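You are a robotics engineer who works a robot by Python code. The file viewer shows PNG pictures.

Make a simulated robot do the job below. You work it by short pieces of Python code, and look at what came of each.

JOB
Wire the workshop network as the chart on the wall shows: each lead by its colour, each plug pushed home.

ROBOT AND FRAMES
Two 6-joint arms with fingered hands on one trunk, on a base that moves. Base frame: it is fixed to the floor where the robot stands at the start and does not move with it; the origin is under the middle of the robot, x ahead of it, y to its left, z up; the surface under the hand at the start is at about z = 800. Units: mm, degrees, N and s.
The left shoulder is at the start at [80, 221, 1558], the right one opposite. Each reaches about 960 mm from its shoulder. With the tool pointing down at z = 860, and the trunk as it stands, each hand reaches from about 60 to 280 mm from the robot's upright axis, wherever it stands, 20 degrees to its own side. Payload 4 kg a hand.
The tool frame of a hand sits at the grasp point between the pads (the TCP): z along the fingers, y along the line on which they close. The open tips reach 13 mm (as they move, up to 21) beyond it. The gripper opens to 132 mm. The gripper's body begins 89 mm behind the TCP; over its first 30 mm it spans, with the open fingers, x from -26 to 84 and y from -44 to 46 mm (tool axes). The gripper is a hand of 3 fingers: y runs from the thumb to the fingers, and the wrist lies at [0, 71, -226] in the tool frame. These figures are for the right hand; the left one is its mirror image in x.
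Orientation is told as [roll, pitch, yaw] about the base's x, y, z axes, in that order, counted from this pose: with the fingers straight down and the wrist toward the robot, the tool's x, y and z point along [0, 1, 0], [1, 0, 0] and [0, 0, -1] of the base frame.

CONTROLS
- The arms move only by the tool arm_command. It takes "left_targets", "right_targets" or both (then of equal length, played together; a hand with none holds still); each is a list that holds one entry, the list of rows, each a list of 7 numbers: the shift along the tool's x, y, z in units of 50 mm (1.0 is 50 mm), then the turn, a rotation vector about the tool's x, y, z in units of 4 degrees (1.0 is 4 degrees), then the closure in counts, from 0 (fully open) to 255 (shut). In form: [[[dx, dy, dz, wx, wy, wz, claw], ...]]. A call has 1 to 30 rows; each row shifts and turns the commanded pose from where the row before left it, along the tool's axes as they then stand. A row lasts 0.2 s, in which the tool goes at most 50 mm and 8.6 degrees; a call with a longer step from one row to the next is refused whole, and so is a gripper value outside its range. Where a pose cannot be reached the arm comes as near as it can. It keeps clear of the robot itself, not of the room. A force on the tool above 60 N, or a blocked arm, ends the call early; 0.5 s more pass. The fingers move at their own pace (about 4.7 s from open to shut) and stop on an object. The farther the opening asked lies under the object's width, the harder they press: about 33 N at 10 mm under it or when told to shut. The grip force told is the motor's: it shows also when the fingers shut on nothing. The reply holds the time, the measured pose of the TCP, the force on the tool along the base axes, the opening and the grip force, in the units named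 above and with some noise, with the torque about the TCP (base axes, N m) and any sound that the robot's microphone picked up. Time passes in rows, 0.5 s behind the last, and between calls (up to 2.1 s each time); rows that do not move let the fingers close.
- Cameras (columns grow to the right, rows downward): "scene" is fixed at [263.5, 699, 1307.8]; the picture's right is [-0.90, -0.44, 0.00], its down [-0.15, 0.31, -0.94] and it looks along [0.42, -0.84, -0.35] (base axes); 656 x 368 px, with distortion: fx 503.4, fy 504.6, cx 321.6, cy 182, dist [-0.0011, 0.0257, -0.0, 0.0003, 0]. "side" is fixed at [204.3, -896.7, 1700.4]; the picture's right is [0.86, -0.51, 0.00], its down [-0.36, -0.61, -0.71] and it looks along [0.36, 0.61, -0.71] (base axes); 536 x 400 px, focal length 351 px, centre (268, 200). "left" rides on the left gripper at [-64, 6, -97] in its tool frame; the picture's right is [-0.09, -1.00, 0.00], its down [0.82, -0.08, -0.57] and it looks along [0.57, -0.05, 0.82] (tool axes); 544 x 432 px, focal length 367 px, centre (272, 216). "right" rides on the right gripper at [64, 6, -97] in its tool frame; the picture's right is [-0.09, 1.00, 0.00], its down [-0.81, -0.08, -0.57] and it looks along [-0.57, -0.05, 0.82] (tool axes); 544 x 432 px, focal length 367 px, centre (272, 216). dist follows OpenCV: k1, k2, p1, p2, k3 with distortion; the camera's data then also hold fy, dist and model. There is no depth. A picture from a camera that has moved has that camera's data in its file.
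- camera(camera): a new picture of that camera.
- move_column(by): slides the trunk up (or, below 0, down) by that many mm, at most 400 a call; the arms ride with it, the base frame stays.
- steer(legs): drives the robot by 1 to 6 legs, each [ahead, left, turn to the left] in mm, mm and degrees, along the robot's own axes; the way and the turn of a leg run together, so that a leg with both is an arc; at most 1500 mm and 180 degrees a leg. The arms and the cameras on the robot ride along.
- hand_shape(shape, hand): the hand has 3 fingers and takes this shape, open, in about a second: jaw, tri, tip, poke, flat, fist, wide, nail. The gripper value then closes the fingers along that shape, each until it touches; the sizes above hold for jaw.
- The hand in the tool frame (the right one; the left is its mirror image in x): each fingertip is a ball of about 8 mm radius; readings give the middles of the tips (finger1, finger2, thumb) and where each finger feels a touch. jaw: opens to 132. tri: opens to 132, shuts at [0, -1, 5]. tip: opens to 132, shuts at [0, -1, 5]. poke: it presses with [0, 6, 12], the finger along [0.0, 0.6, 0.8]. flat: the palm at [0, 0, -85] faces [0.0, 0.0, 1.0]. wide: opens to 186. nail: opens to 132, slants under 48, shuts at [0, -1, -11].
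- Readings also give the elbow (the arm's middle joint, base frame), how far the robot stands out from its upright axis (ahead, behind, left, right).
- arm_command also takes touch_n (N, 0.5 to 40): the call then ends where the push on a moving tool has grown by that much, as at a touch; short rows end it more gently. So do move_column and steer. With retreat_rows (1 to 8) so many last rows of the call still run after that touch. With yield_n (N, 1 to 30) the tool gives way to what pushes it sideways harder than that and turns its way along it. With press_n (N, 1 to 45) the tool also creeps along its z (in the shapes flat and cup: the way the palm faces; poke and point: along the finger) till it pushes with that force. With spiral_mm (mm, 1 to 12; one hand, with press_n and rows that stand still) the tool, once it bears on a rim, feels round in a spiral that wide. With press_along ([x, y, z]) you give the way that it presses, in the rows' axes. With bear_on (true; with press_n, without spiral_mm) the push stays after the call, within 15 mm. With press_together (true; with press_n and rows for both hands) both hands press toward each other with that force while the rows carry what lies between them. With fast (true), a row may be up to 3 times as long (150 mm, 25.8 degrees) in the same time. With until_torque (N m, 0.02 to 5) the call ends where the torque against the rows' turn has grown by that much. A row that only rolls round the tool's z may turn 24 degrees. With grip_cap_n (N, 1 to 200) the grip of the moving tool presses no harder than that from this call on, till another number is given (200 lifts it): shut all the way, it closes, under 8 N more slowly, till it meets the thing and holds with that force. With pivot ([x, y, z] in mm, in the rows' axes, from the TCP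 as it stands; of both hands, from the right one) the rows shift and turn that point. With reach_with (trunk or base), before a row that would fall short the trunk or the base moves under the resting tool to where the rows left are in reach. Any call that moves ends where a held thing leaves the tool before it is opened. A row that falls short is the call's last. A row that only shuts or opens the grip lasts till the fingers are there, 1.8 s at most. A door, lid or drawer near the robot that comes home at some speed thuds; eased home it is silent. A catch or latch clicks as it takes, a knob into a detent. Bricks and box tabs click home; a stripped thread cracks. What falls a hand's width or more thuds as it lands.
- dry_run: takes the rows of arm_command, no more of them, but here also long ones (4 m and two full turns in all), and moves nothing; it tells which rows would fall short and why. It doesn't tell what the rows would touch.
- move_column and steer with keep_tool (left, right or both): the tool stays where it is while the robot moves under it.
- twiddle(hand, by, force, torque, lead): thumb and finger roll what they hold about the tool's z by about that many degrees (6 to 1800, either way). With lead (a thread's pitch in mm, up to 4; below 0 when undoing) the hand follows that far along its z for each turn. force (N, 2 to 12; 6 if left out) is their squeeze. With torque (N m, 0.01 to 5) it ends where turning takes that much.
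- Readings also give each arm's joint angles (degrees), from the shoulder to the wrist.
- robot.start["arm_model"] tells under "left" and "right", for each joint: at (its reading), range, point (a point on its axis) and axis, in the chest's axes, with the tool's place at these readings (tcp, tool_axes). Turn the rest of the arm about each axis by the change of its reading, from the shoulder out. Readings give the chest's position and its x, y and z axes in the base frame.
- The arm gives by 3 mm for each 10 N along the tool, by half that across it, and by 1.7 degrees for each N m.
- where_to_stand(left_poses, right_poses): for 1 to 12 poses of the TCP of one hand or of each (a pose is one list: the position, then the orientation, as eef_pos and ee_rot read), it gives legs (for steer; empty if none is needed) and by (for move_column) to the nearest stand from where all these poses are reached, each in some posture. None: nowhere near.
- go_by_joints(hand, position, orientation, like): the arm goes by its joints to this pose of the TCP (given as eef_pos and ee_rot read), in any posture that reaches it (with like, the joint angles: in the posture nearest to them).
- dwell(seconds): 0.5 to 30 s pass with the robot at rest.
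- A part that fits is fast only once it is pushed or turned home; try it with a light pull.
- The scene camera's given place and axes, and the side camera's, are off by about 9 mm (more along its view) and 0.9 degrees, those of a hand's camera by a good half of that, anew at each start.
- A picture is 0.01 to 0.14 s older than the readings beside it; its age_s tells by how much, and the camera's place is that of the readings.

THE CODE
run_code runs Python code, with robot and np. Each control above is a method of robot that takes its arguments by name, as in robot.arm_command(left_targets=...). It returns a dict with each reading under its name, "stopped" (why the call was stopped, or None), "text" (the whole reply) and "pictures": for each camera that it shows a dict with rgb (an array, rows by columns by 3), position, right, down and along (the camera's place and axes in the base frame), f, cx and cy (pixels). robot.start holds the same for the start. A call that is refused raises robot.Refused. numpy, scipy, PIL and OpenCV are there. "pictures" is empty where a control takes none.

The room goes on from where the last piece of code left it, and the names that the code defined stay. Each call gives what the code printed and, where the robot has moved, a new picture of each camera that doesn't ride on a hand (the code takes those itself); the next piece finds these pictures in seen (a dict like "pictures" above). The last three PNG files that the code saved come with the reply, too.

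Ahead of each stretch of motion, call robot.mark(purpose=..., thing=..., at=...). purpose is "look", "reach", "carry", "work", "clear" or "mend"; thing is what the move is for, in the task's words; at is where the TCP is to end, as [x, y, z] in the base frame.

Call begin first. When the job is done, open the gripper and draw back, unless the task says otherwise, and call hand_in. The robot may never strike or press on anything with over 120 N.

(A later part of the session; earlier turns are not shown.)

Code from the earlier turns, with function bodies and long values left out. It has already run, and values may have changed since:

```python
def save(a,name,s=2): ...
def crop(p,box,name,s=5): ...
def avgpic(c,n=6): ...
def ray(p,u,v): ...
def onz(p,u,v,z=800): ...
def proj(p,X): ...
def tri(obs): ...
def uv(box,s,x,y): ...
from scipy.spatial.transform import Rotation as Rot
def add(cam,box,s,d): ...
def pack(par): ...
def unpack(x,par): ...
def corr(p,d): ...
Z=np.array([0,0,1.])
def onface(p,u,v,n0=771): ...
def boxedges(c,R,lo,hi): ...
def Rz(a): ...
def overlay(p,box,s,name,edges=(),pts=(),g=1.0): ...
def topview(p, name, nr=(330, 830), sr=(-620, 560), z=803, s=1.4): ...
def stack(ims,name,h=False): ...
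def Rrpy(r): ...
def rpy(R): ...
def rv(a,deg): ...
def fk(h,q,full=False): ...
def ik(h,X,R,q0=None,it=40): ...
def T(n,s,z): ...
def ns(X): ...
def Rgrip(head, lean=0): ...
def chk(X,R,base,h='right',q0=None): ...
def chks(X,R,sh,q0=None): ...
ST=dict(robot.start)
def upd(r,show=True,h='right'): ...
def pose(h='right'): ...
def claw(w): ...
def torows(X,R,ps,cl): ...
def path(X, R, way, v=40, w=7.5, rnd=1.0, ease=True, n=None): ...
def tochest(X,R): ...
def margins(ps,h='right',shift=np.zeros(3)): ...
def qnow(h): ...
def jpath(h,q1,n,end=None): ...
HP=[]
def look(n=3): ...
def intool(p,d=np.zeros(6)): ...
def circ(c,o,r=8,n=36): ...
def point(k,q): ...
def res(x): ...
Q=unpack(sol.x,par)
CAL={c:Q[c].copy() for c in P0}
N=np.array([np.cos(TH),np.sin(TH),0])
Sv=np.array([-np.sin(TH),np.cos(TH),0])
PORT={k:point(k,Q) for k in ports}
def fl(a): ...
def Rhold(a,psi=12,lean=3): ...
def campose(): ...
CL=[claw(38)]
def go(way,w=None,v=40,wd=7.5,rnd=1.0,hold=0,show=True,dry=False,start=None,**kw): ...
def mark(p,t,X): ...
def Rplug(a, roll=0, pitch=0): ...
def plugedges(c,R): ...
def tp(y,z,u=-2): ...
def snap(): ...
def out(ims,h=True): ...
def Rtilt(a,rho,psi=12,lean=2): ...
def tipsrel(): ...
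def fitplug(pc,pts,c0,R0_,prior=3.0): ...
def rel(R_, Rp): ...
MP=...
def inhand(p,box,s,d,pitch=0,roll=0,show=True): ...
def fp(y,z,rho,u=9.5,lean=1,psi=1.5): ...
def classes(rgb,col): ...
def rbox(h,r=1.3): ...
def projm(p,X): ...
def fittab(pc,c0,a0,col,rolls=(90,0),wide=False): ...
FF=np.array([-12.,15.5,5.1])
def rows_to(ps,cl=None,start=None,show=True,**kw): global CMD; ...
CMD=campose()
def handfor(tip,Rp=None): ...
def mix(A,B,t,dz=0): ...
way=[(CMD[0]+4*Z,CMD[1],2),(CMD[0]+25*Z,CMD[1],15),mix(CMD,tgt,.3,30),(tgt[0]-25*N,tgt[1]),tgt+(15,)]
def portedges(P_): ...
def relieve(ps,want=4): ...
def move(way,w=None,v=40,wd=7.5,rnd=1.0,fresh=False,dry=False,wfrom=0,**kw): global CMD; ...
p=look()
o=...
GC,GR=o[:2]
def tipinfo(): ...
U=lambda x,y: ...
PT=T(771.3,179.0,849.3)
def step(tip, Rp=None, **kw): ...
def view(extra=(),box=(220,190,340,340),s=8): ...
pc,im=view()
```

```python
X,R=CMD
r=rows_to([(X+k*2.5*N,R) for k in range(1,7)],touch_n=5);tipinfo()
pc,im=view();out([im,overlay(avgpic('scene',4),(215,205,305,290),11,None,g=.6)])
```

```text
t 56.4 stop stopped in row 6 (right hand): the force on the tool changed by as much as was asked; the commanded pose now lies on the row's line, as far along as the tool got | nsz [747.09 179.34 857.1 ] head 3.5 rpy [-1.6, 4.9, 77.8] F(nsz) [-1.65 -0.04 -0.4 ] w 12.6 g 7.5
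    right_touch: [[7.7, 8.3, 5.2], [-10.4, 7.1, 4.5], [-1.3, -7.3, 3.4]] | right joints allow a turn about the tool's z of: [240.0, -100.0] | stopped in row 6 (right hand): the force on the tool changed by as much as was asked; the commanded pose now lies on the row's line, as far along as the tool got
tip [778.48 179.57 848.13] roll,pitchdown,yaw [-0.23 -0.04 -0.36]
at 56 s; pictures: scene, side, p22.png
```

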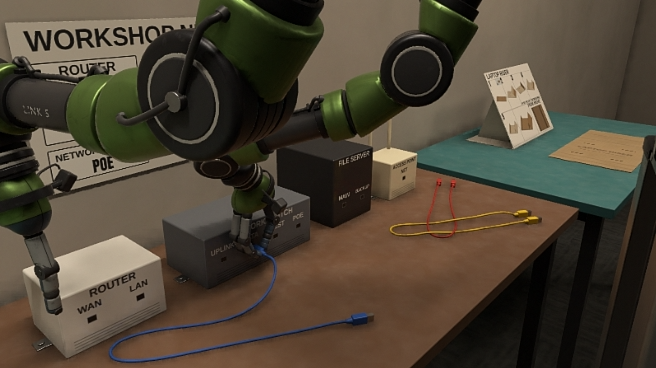

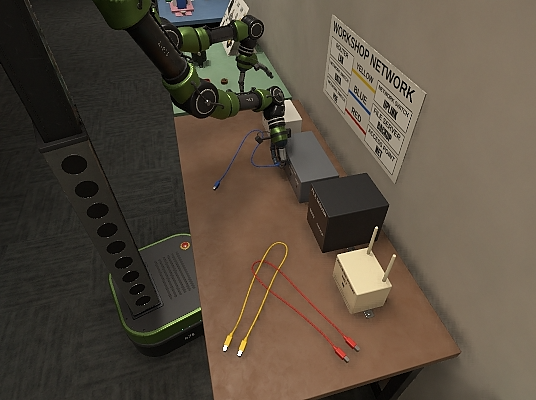

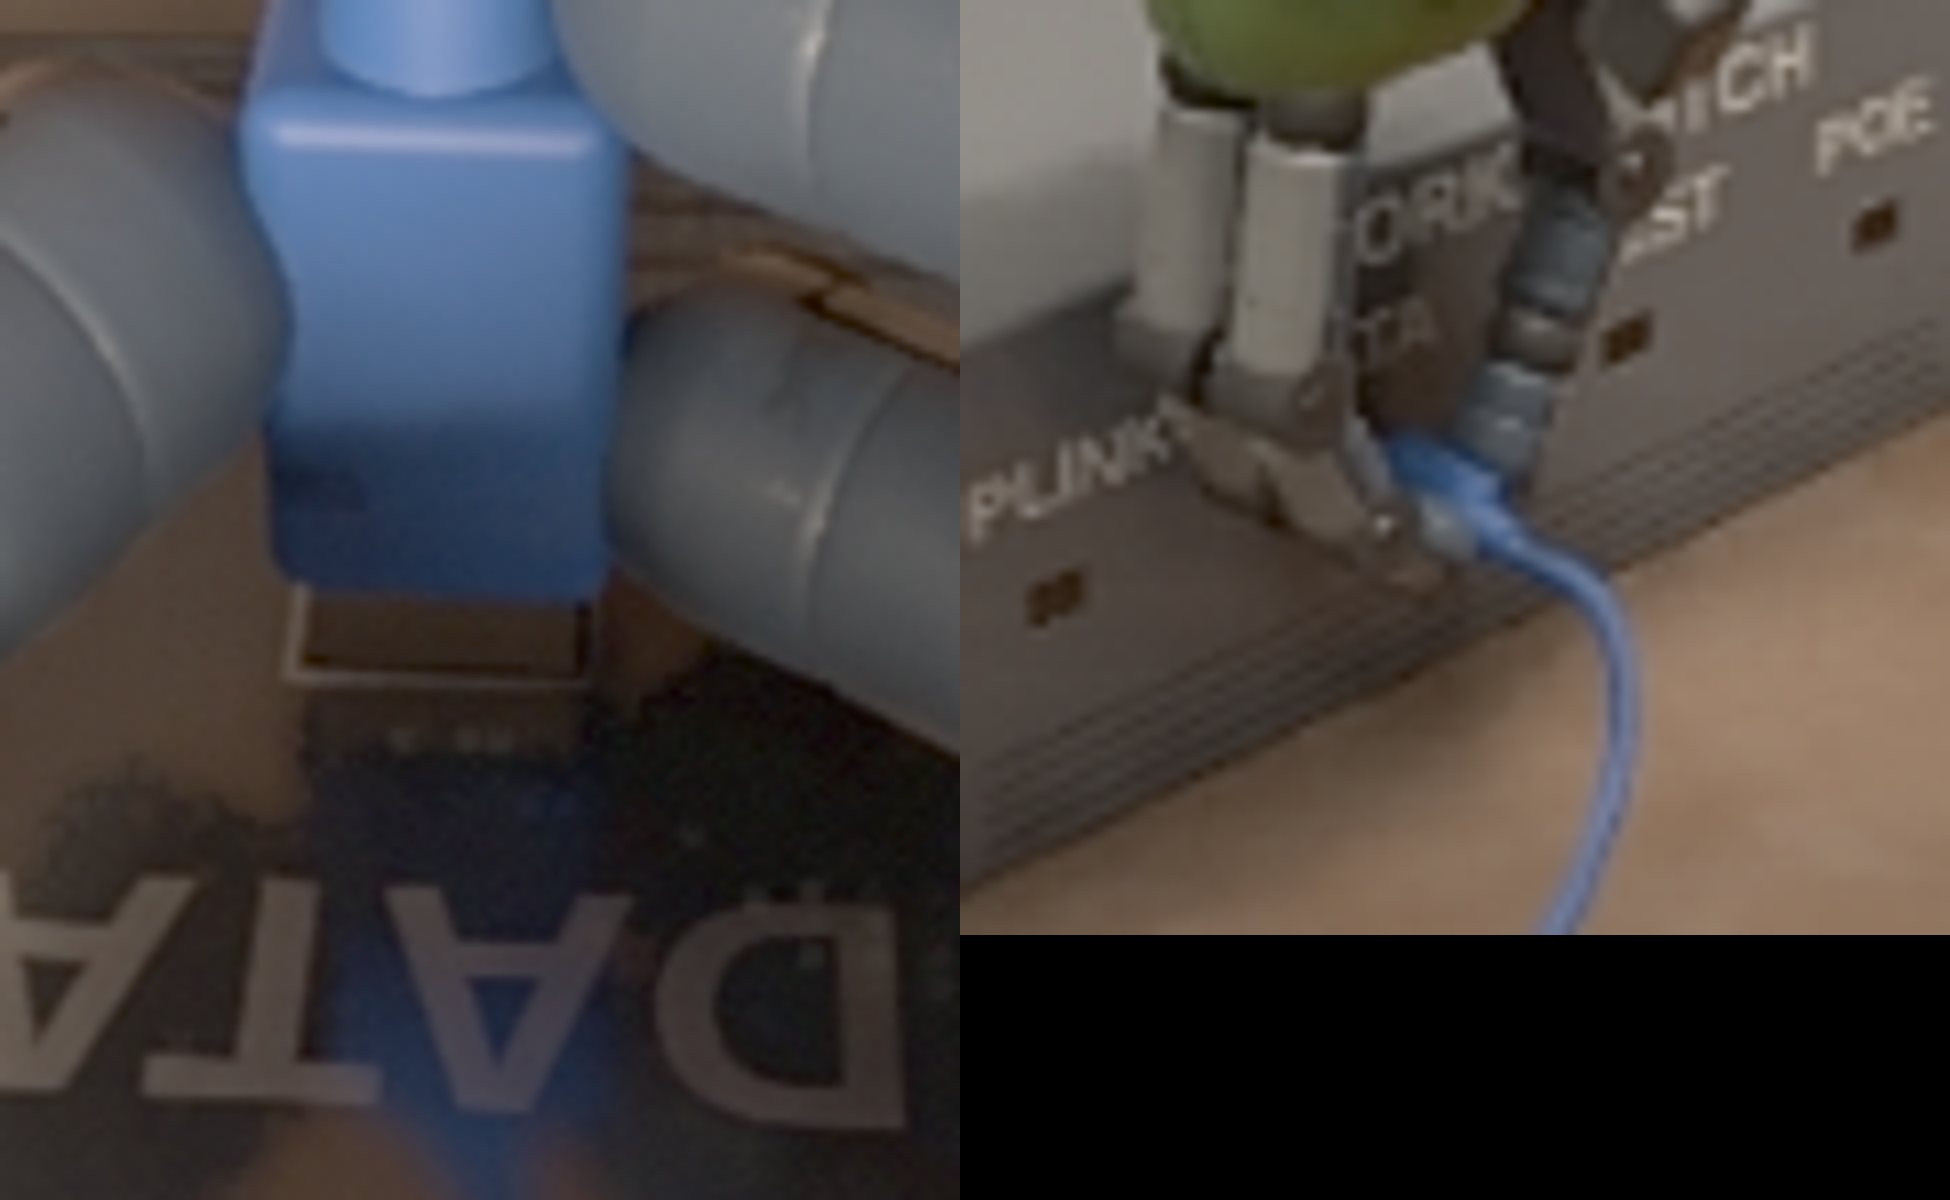

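```python
CMD=campose();X,R=CMD
CL[0]=claw(5)
r=rows_to([(X,R)]+[(X+k*1.5*N,R) for k in range(1,6)],grip_cap_n=18,touch_n=16);tipinfo();print(ST['right_wrist_torque'])
pc,im=view();out([im,overlay(avgpic('scene',4),(215,205,305,290),11,None,g=.6)])
```

```text
t 57.9 stop None | nsz [748.08 179.51 856.2 ] head 3.8 rpy [-1.2, 4.9, 78.1] F(nsz) [-13.93   0.06   2.4 ] w 12.5 g 18.4
    right_touch: [[7.8, 9.0, 5.0], [-10.2, 6.5, 4.9], [-1.2, -7.9, 2.7]] | right joints allow a turn about the tool's z of: [240.0, -100.0]
tip [781.13 178.23 846.55] roll,pitchdown,yaw [-0.3   0.3  -0.34]
[0.05, 0.06, -0.01]
at 58 s; pictures: scene, side, p23.png
```

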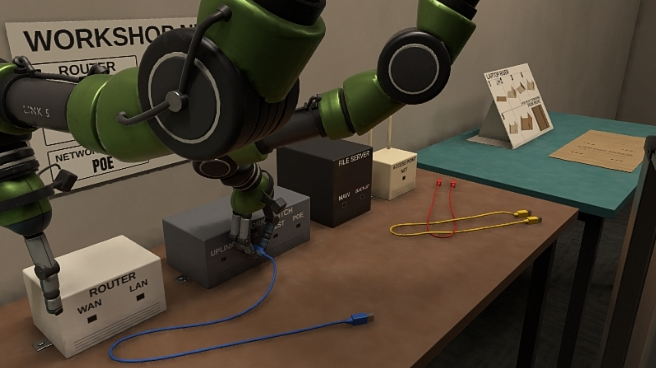

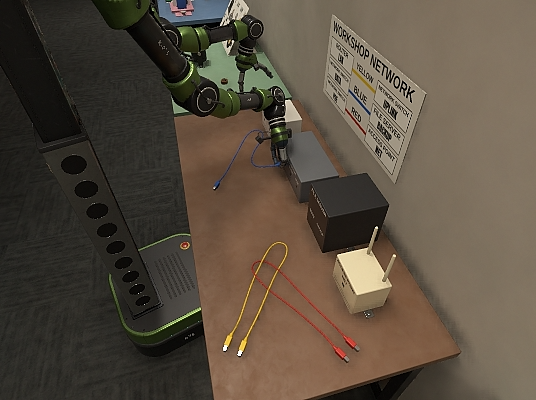

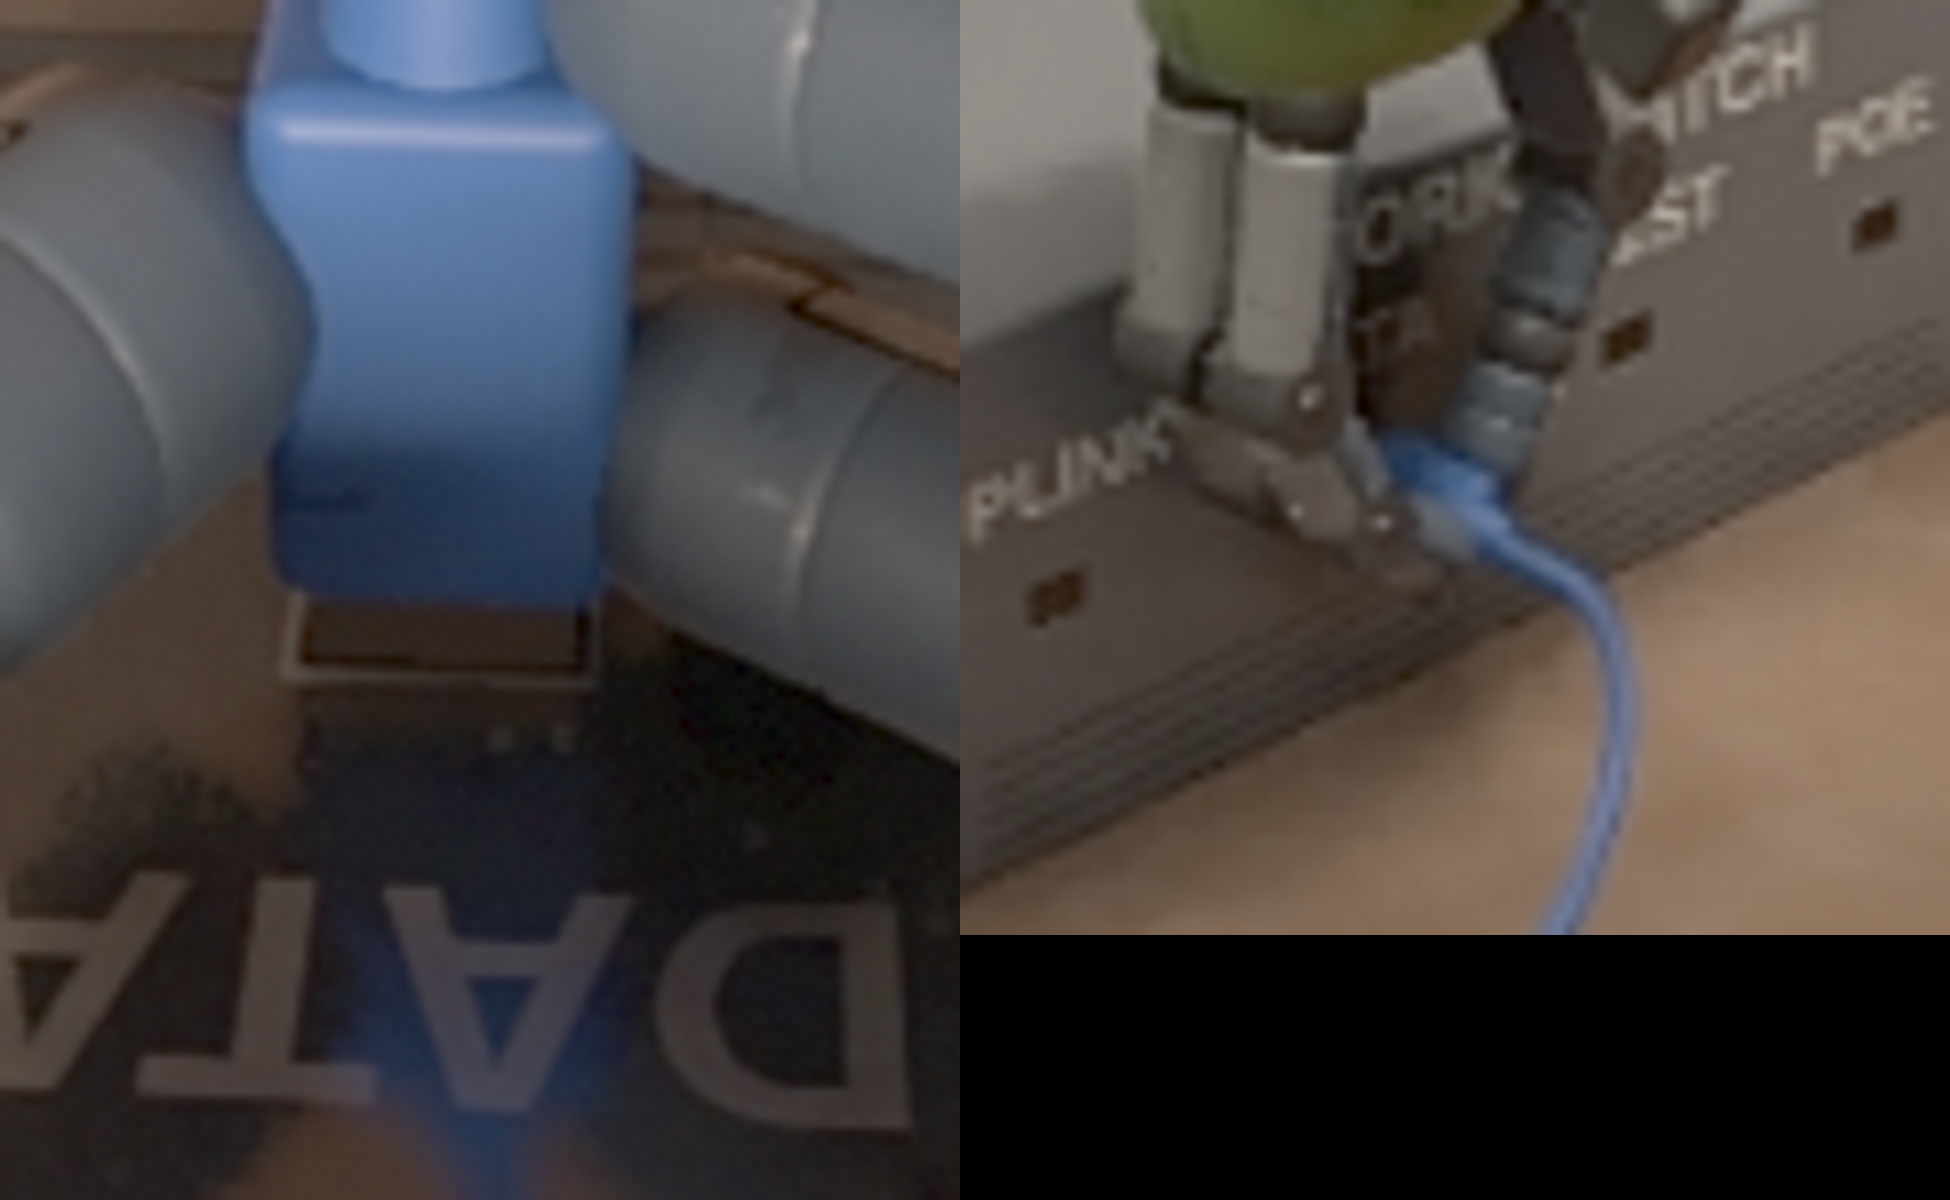

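```python
X,R=CMD
CL[0]=claw(2)
r=rows_to([(X+k*1.4*N,R) for k in range(1,6)],grip_cap_n=28,touch_n=16);tipinfo();print(r['text'])
pc,im=view();out([im,overlay(avgpic('scene',4),(215,205,305,290),11,None,g=.6)])
```

```text
t 59.4 stop None | nsz [753.74 179.32 854.7 ] head 3.9 rpy [-1.1, 4.9, 78.2] F(nsz) [-19.08   1.42   3.3 ] w 12.6 g 28.1
    right_touch: [[9.4, 8.7, 4.6], [-12.7, 8.7, 4.4], [-1.0, -6.6, 2.6]] | right joints allow a turn about the tool's z of: [240.0, -100.0] | heard: snap
tip [783.35 178.65 847.22] roll,pitchdown,yaw [-0.33  0.61 -0.02]
time: 59.4
left_eef_pos: [882.1, 361.3, 974.0]
left_ee_rot: [-0.2, -20.0, 0.3]
left_contact_force: [-0.3, 0.6, 0.1]
left_wrist_torque: [0.02, 0.01, -0.01]
left_width: 131.9
left_gripper_force: 0.0
left_shape: jaw
left_fingertips: [[-12.5, 73.8, 5.1], [11.4, 74.9, 5.0], [-0.5, -75.3, 4.4]]
left_joint angles: [0.2, 27.2, 0.0, 63.8, 0.0, -111.0, -0.2]
left_elbow: [529.7, 362.3, 1243.4]
right_eef_pos: [774.2, -29.8, 854.7]
right_ee_rot: [-1.1, 4.9, 78.2]
right_contact_force: [-18.0, 6.5, 3.3]
right_wrist_torque: [0.07, 0.05, 0.17]
right_width: 12.6
right_gripper_force: 28.1
right_shape: tip
right_fingertips: [[11.6, 13.1, 5.0], [-11.6, 12.4, 4.2], [-0.4, -12.3, 3.6]]
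right_touch: [[9.4, 8.7, 4.6], [-12.7, 8.7, 4.4], [-1.0, -6.6, 2.6]]
right_joint angles: [-16.8, 21.5, 0.0, 49.3, -38.9, -94.2, -55.6]
right_elbow: [489.4, -33.6, 1223.2]
right joints allow a turn about the tool's z of: [240.0, -100.0]
trunk travel left (down, up): [-811.0, 29.0]
robot x, y, heading: [247.3, 135.3, 0.1]
stands out: [721.0, 290.0, 295.0, 308.0]
chest position: [243.5, 140.5, 1558.9]
chest axes: [[1.0, 0.0014, -0.0001], [-0.0014, 1.0, -0.0013], [0.0001, 0.0013, 1.0]]
heard: snap
at 59 s; pictures: scene, side, p24.png
```

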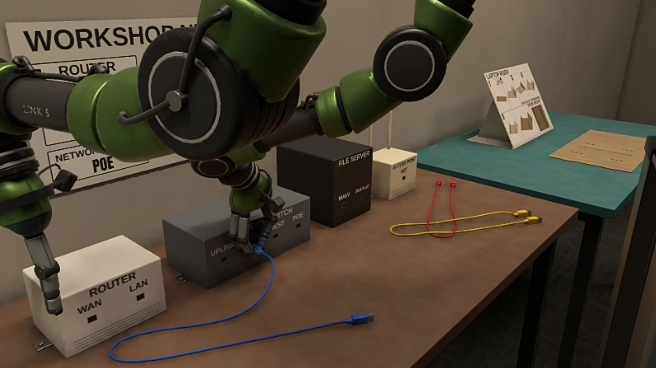

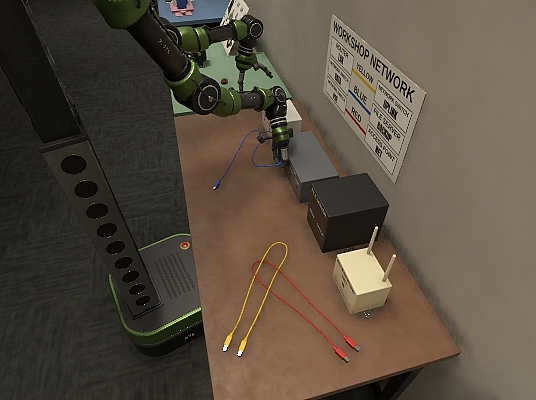

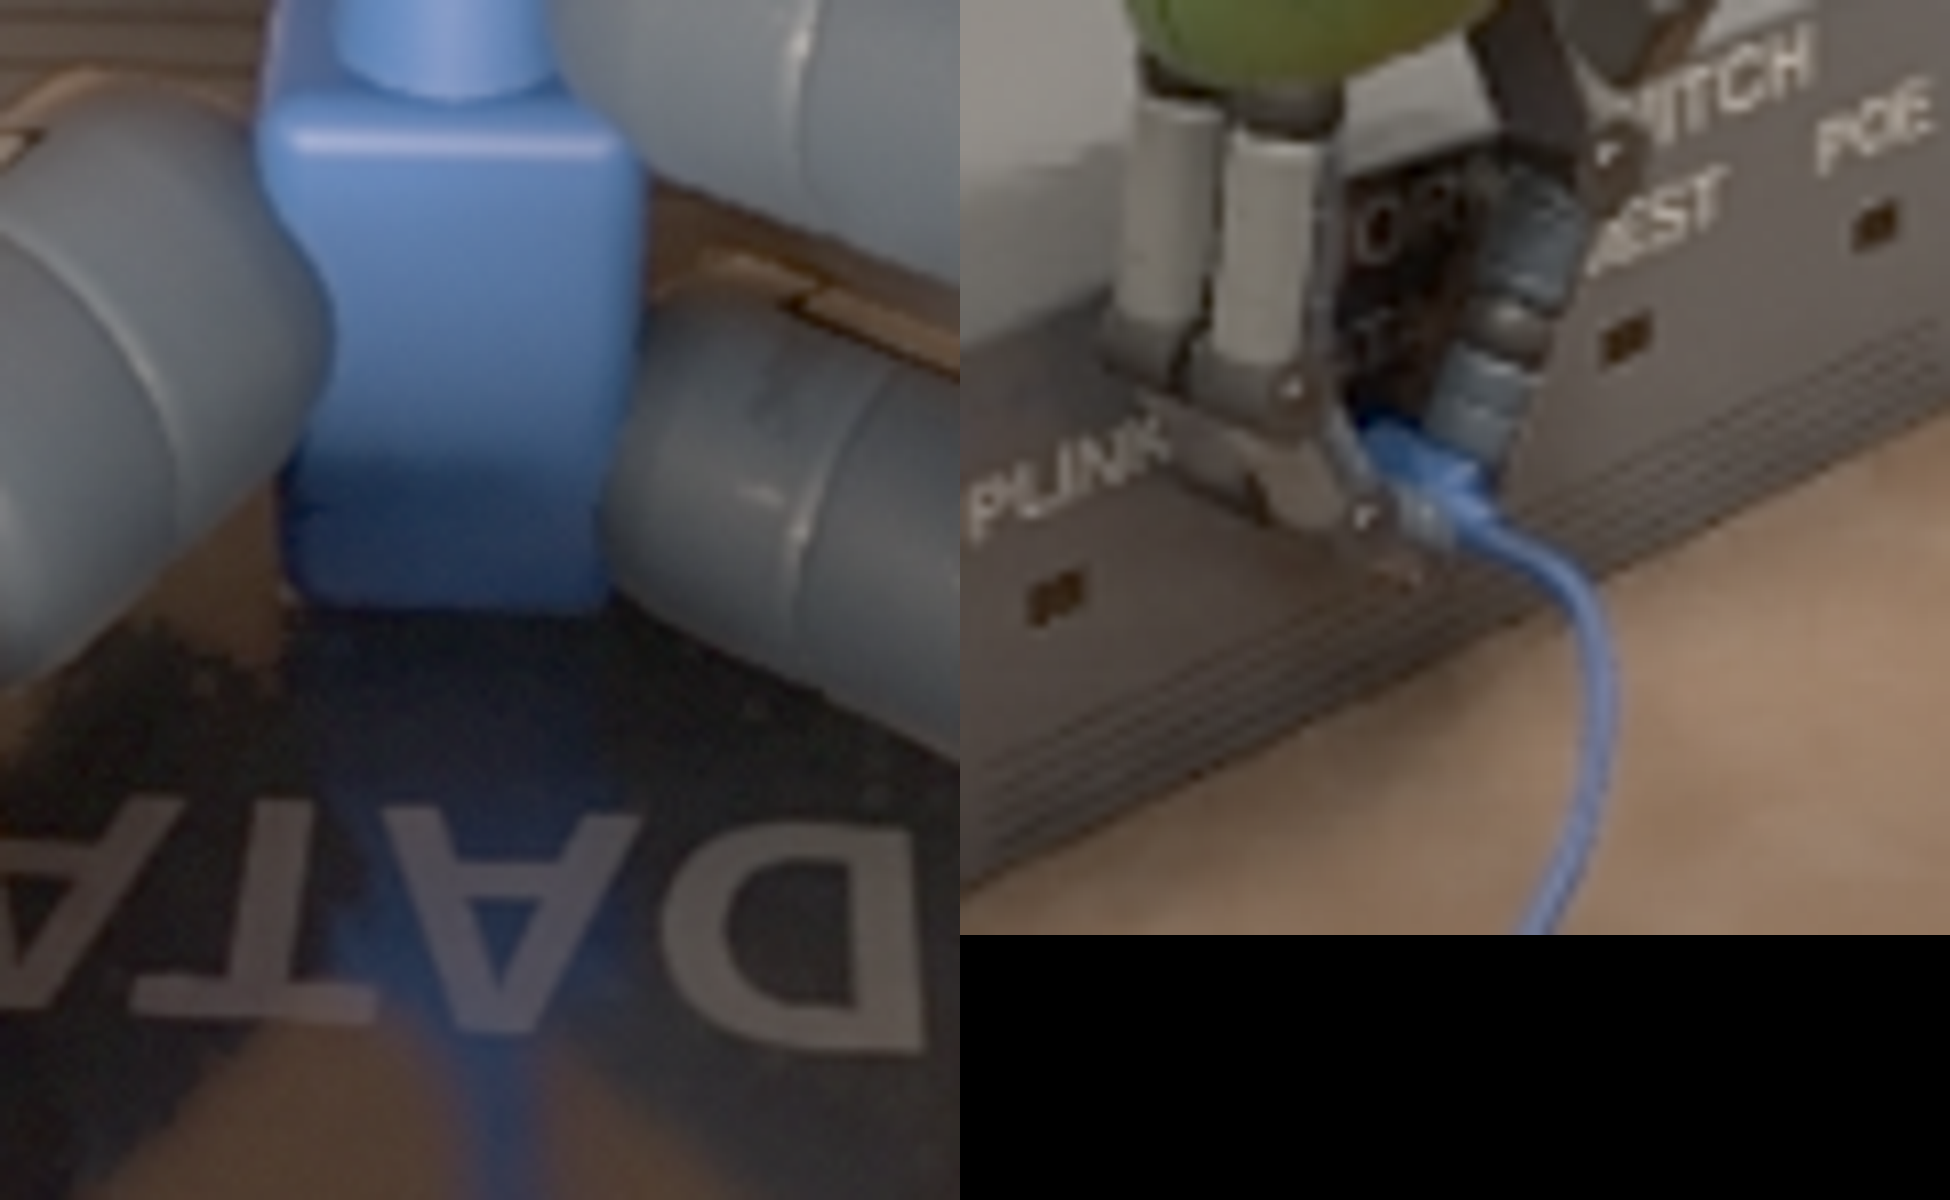

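```python
X,R=CMD
r=rows_to([(X-k*2.5*N,R) for k in range(1,4)])
def pulltest():
    X,R=CMD;F=np.array(ST['right_contact_force'])@N;d=(5-F)*0.36
    rows_to([(X-d*k/2*N,R) for k in range(1,3)]);tipinfo()
pulltest()
pc,im=view();out([im,overlay(avgpic('scene',4),(215,205,305,290),11,None,g=.6)])
```

```text
t 60.5 stop None | nsz [753.2  179.38 854.8 ] head 4.1 rpy [-1.5, 4.6, 78.4] F(nsz) [-5.05 -0.89  0.5 ] w 12.6 g 28.3
    right_touch: [[8.4, 9.2, 5.6], [-12.2, 7.9, 3.6], [-1.2, -7.0, 3.5]] | right joints allow a turn about the tool's z of: [240.0, -100.0]
t 61.2 stop None | nsz [750.51 180.09 857.2 ] head 4.0 rpy [-1.8, 4.7, 78.3] F(nsz) [ 2.4  -0.78 -0.2 ] w 12.2 g 28.4
    right_touch: [[7.7, 9.8, 4.5], [-10.6, 6.3, 4.2], [-1.4, -6.9, 3.7]] | right joints allow a turn about the tool's z of: [240.0, -100.0]
tip [783.6  178.81 848.34] roll,pitchdown,yaw [-0.01 -0.24  0.07]
at 61 s; pictures: scene, side, p25.png
```

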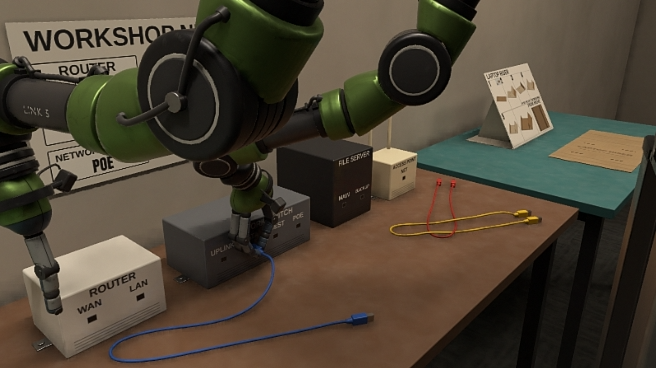

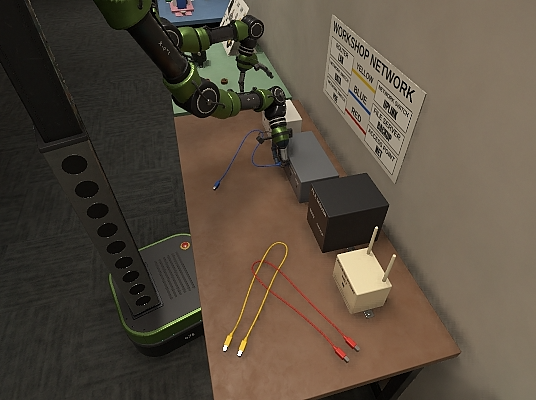

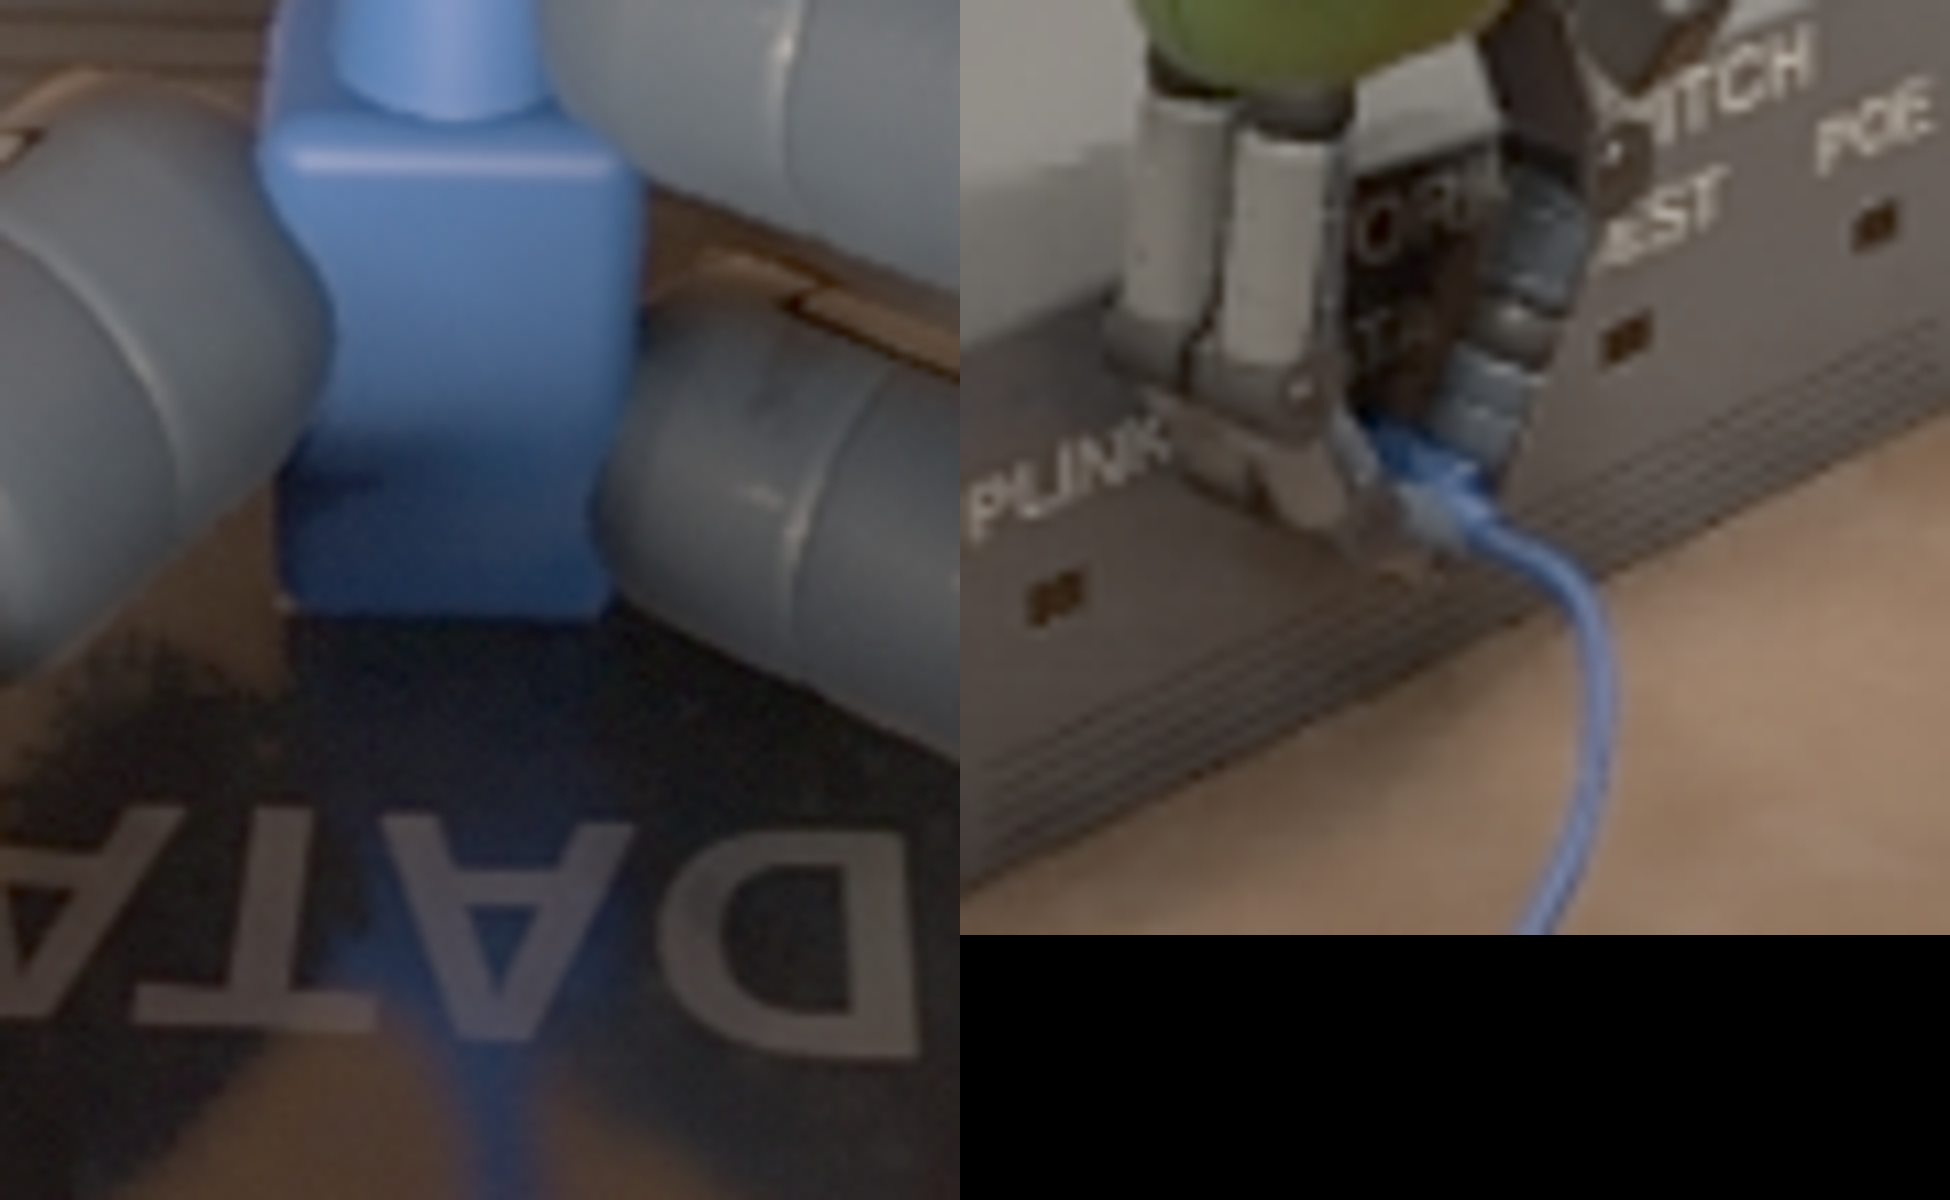

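```python
rows_to([(CMD[0]-1.5*N,CMD[1])])
pc,im0=view(s=5)
c=np.array([*Q['b2'],0]);a=-122;f,l=fl(a)
LEAN=[4.5];UU=[8.5]
def fp(y,z,rho,psi=1.5): 
    R=Rtilt(a,rho,psi,LEAN[0]);return (c+UU[0]*f+y*l+z*Z-R@FF,R)
def release(thing):
    X,R=CMD;mark('clear',thing,X-12*N+25*Z);CL[0]=claw(26)
    rows_to([(X+2*N,R),(X+2*N,R)],show=False)
release('blue plug in DATA')
pc,im1=view(s=5)
hov=fp(5,838,17)
mark('reach','blue lead, second plug',hov[0])
move([(CMD[0]-14*N+32*Z,CMD[1],20),mix(CMD,hov,.75,25),hov],w=14,wfrom=6,grip_cap_n=5)
pc=corr(look(),CAL['right']);c,a,ro,im=fittab(pc,c,a,'blue');f,l=fl(a);out([im0,im1,im])
```

```text
t 61.7 stop None | nsz [750.07 180.17 857.5 ] head 3.9 rpy [-1.9, 4.6, 78.2] F(nsz) [ 6.96 -0.03 -1.7 ] w 12.1 g 27.9
    right_touch: [[7.4, 9.6, 5.3], [-11.0, 7.0, 4.6], [-0.8, -7.0, 2.3]] | right joints allow a turn about the tool's z of: [240.0, -100.0]
t 67.4 stop None | nsz [493.89 180.03 837.3 ] head -121.5 rpy [-4.9, -16.7, -45.7] F(nsz) [-0.4  -0.42  0.3 ] w 12.9 g 0.1
    right joints allow a turn about the tool's z of: [70.0, -60.0]
    rows 21 minmargin 4 err cam [-0.85 -4.14  0.11] err read [-0.19 -3.09 -0.07]
roll 90 score -2833
roll 0 score -2562
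plug [501.32 175.26   0.  ] head -121.6 roll 90
at 67 s; pictures: scene, side, p26.png
```

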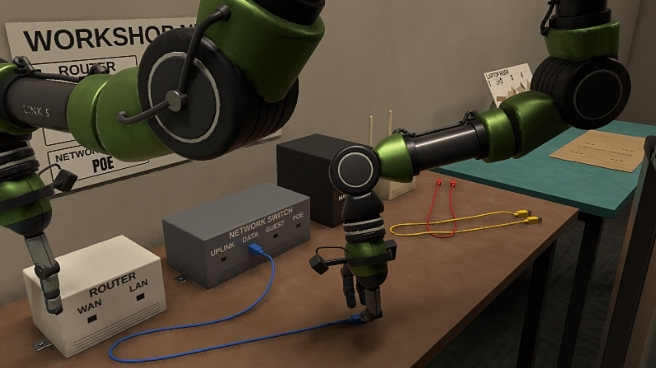

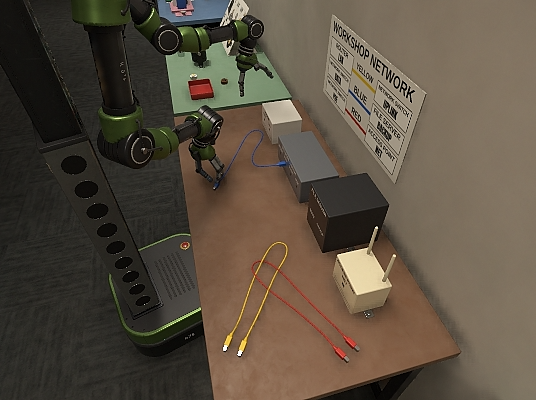

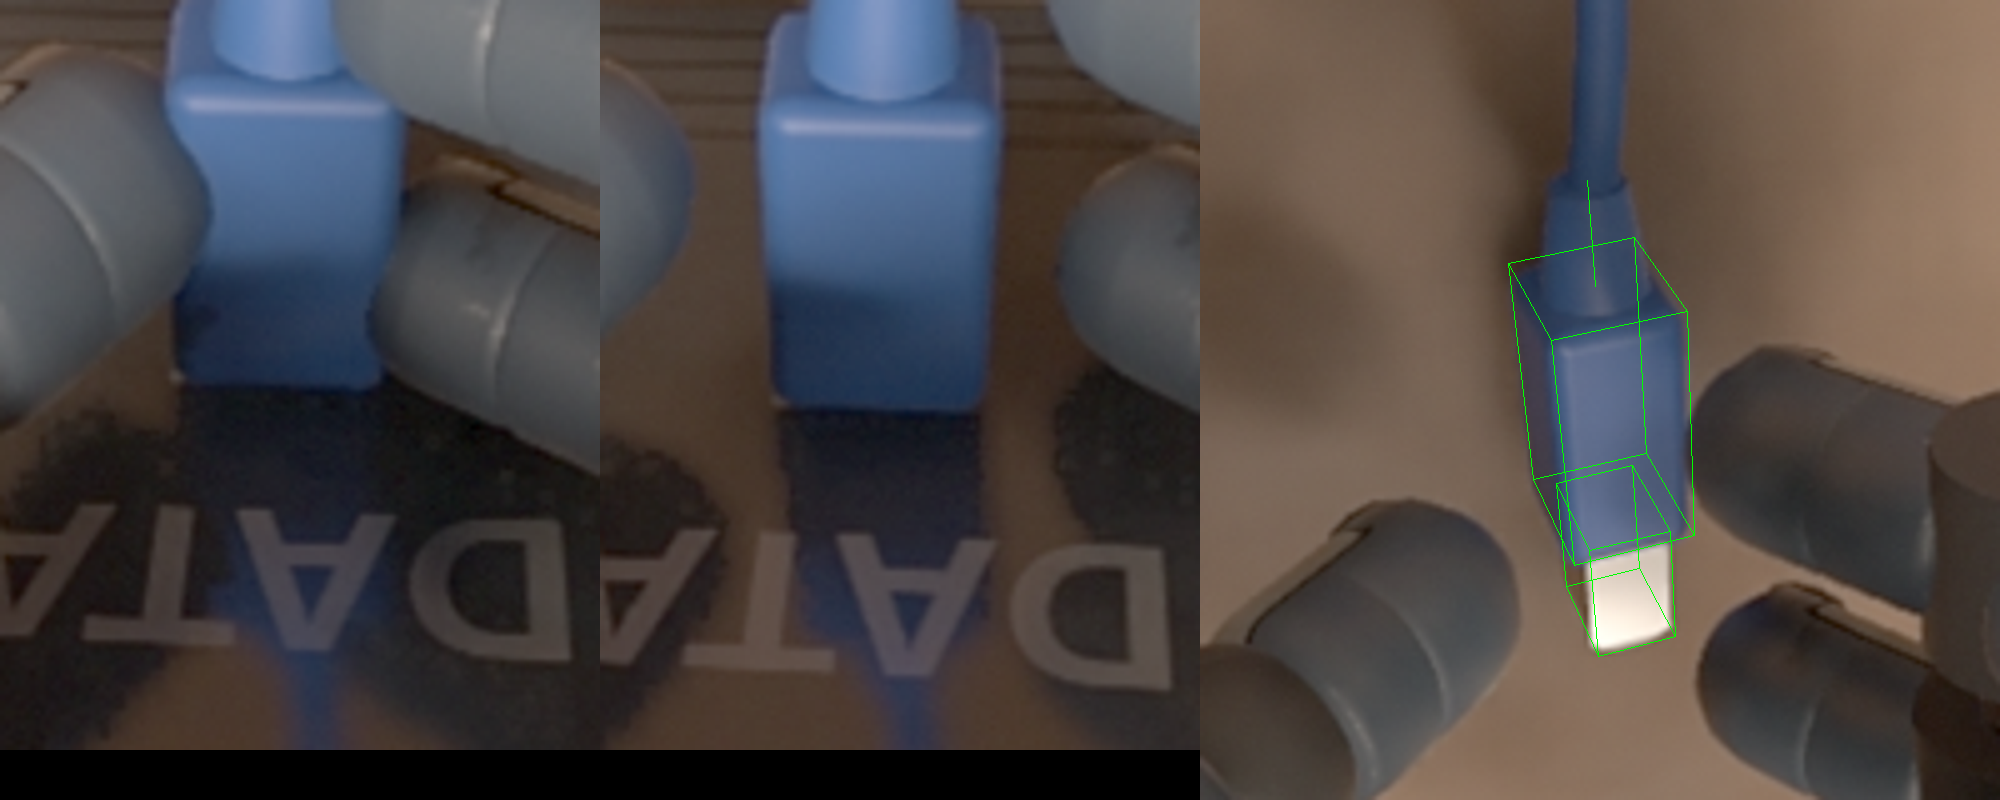

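```python
def fp(y,z,rho,lean=1.5,psi=1.5): 
    R=Rtilt(a,rho,psi,lean);return (c+UU[0]*f+y*l+z*Z-R@FF,R)
UU[0]=9.5
def rollpick(col,lean=2.):
    global CMD,GC,GR,FF
    mark('work',col+' plug, roll it flat in the pinch',fp(25,808,3.5)[0])
    CMD=campose();e=lean-1.5;dz=e*.25
    ps=path(*CMD,[fp(5.5,827,17)],v=8,w=6,rnd=.3)+[fp(5.5,824,17),fp(5.5,821.5,17),fp(8.5,821.2,18),fp(11.5,820.6,19),fp(14,819.9,19),fp(16.5,819,19),fp(19,817.7,16),fp(21,816,13)]
    r=rows_to(ps);tipsrel()
    im0=overlay(look(),(180,130,380,330),4,None,g=.6)
    tch=r.get('right_touch')
    if not tch or not(np.ndim(tch[0]) or np.ndim(tch[1])): out(im0);raise Exception('lost the plug')
    w0=CL[0];CL[0]=claw(10.5)
    rows_to([fp(22.3,813.8+dz*.3,10,1.5+e*.3),fp(23.3,811.5+dz*.6,7,1.5+e*.6),fp(24,809+dz,4.5,lean),fp(24.5,807.3+dz,3.5,lean),fp(24.5,806.3+dz,3.5,lean)],[w0]*2+[CL[0]]*3,grip_cap_n=4);tipsrel()
    pc=corr(look(),CAL['right'])
    c2,a2,_,im=fittab(pc,c+7*l+1.5*f,a,col,(0,));print((c2-c)@f,(c2-c)@l);out([im0,im])
    X,R=campose();GC=R.T@(c2+807*Z-X);GR=R.T@Rplug(a2,5,-1)
print(ST['right_fingertips'])
FF=np.array([-12.,15.0,5.1])
rollpick('blue',4.5)
```

```text
[[12.0, 14.8, 5.6], [-12.4, 15.3, 6.4], [0.7, -15.9, 4.8]]
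t 70.0 stop None | nsz [507.65 174.63 818.4 ] head -120.6 rpy [-1.5, -13.2, -45.8] F(nsz) [-0.59  0.25  1.7 ] w 13.9 g 0.1
    right_touch: [[8.4, 8.8, 6.4], [-10.8, 7.9, 7.8], [4.9, -13.7, 11.9]] | right joints allow a turn about the tool's z of: [80.0, -260.0]
tips u,l,z [[-15.1, 19.8, 816.1], [9.3, 20.7, 814.9], [-3.0, -10.3, 809.0]] [[12.0, 15.3, 4.4], [-12.4, 15.3, 6.4], [0.7, -15.9, 4.8]]
t 71.3 stop None | nsz [509.31 174.26 813.8 ] head -120.3 rpy [-4.4, -3.4, -45.6] F(nsz) [-1.87  1.14 11.6 ] w 14.3 g 4.0
    right_touch: [[7.8, 10.2, 6.9], [-11.3, 8.1, 6.1], [4.1, -12.5, 11.0]] | right joints allow a turn about the tool's z of: [90.0, -250.0]
tips u,l,z [[-14.1, 21.7, 809.9], [9.6, 22.5, 810.8], [-0.8, -5.5, 810.1]] [[11.7, 13.8, 4.5], [-12.0, 14.0, 5.5], [-1.0, -13.7, 3.7]]
roll 0 score -3742
plug [507.32 167.63   0.  ] head -128.6 roll 0
3.3411740237472407 9.109399235265162
at 71 s; pictures: scene, side, p27.png
```

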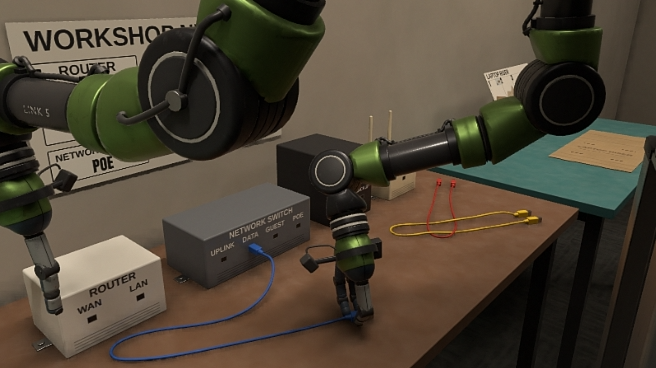

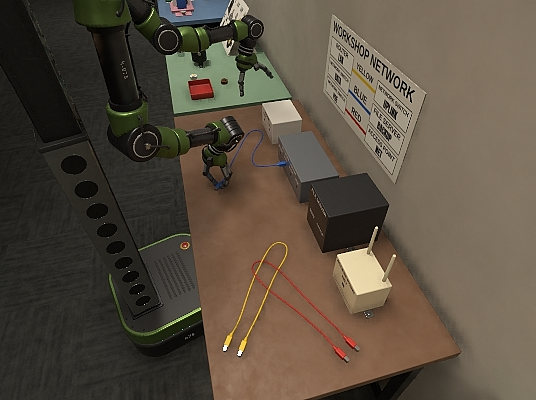

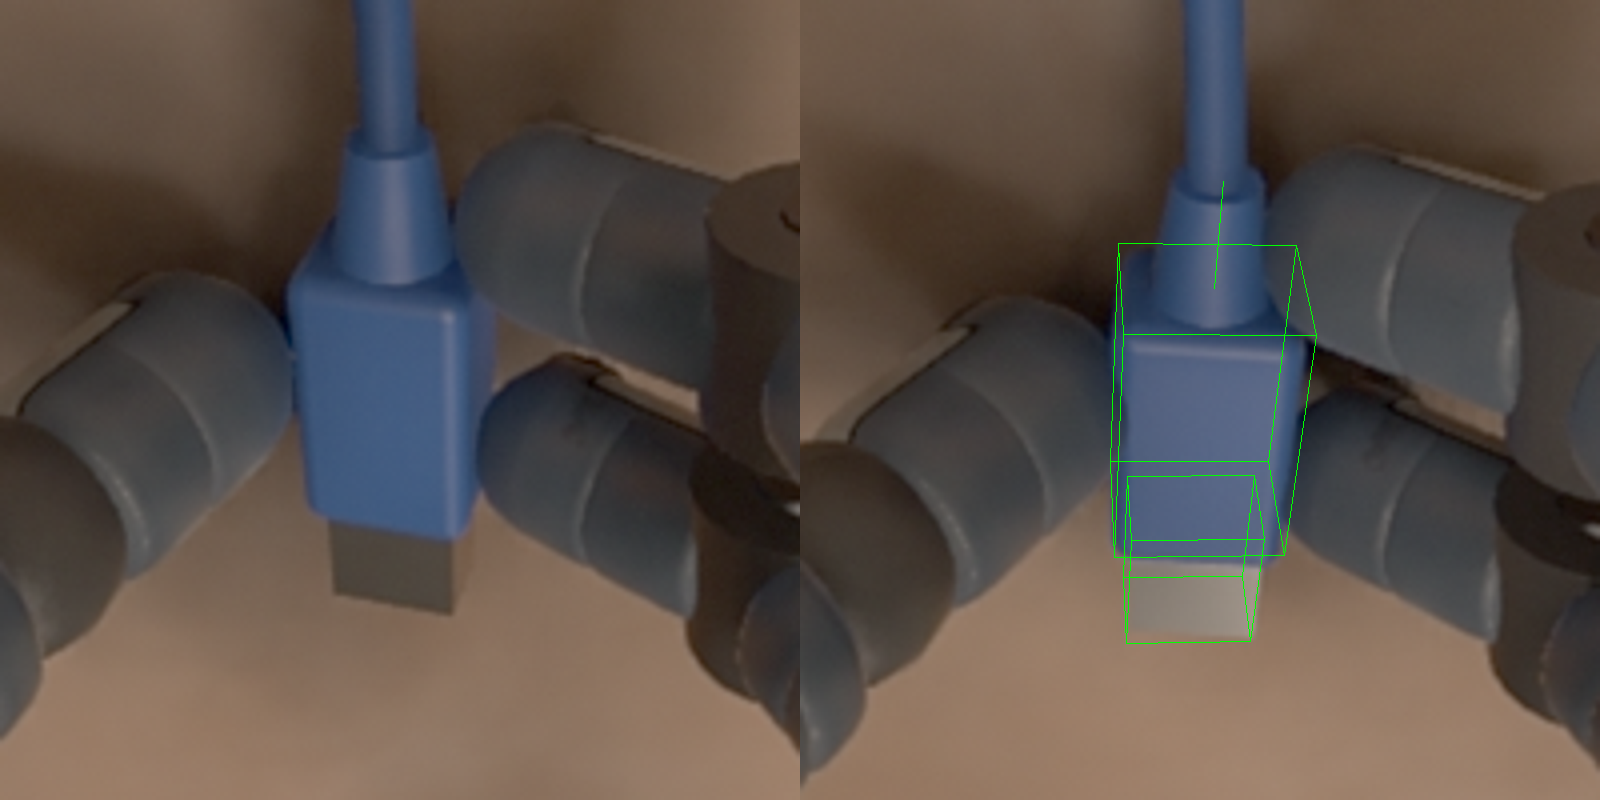

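```python
for k in PORT: PORT[k]=T(771.3,PORT[k]@Sv+0.5,849.2)
tgt=handfor(PORT['BACKUP']-20*N)
mark('carry','blue plug to FILE SERVER BACKUP',tgt[0])
way=[(CMD[0]+4*Z,CMD[1],2.5),(CMD[0]+25*Z,CMD[1],15),mix(CMD,tgt,.3,30),(tgt[0]-25*N,tgt[1]),tgt+(15,)]
move(way,grip_cap_n=8);tipinfo()
def look2(k):
    pc=corr(look(),CAL['right']);out(overlay(pc,(130,130,430,432),4.5,None,portedges(PORT[k]),g=.5));return pc
pc=look2('BACKUP')
```

```text
t 76.4 stop None | nsz [ 720.13 -179.92  857.1 ] head 8.6 rpy [-5.1, 1.6, 82.9] F(nsz) [ 0.   0.  -0.1] w 14.1 g 8.5
    right_touch: [[7.5, 7.6, 5.2], [-10.6, 7.2, 4.5], [-1.2, -7.4, 3.6]] | right joints allow a turn about the tool's z of: [300.0, -50.0]
    rows 24 minmargin 4 err cam [0.46 1.03 0.83] err read [1.07 0.99 0.37]
tip [ 751.83 -178.74  850.32] roll,pitchdown,yaw [-0.09 -0.53 -0.12]
at 76 s; pictures: scene, side, p28.png
```

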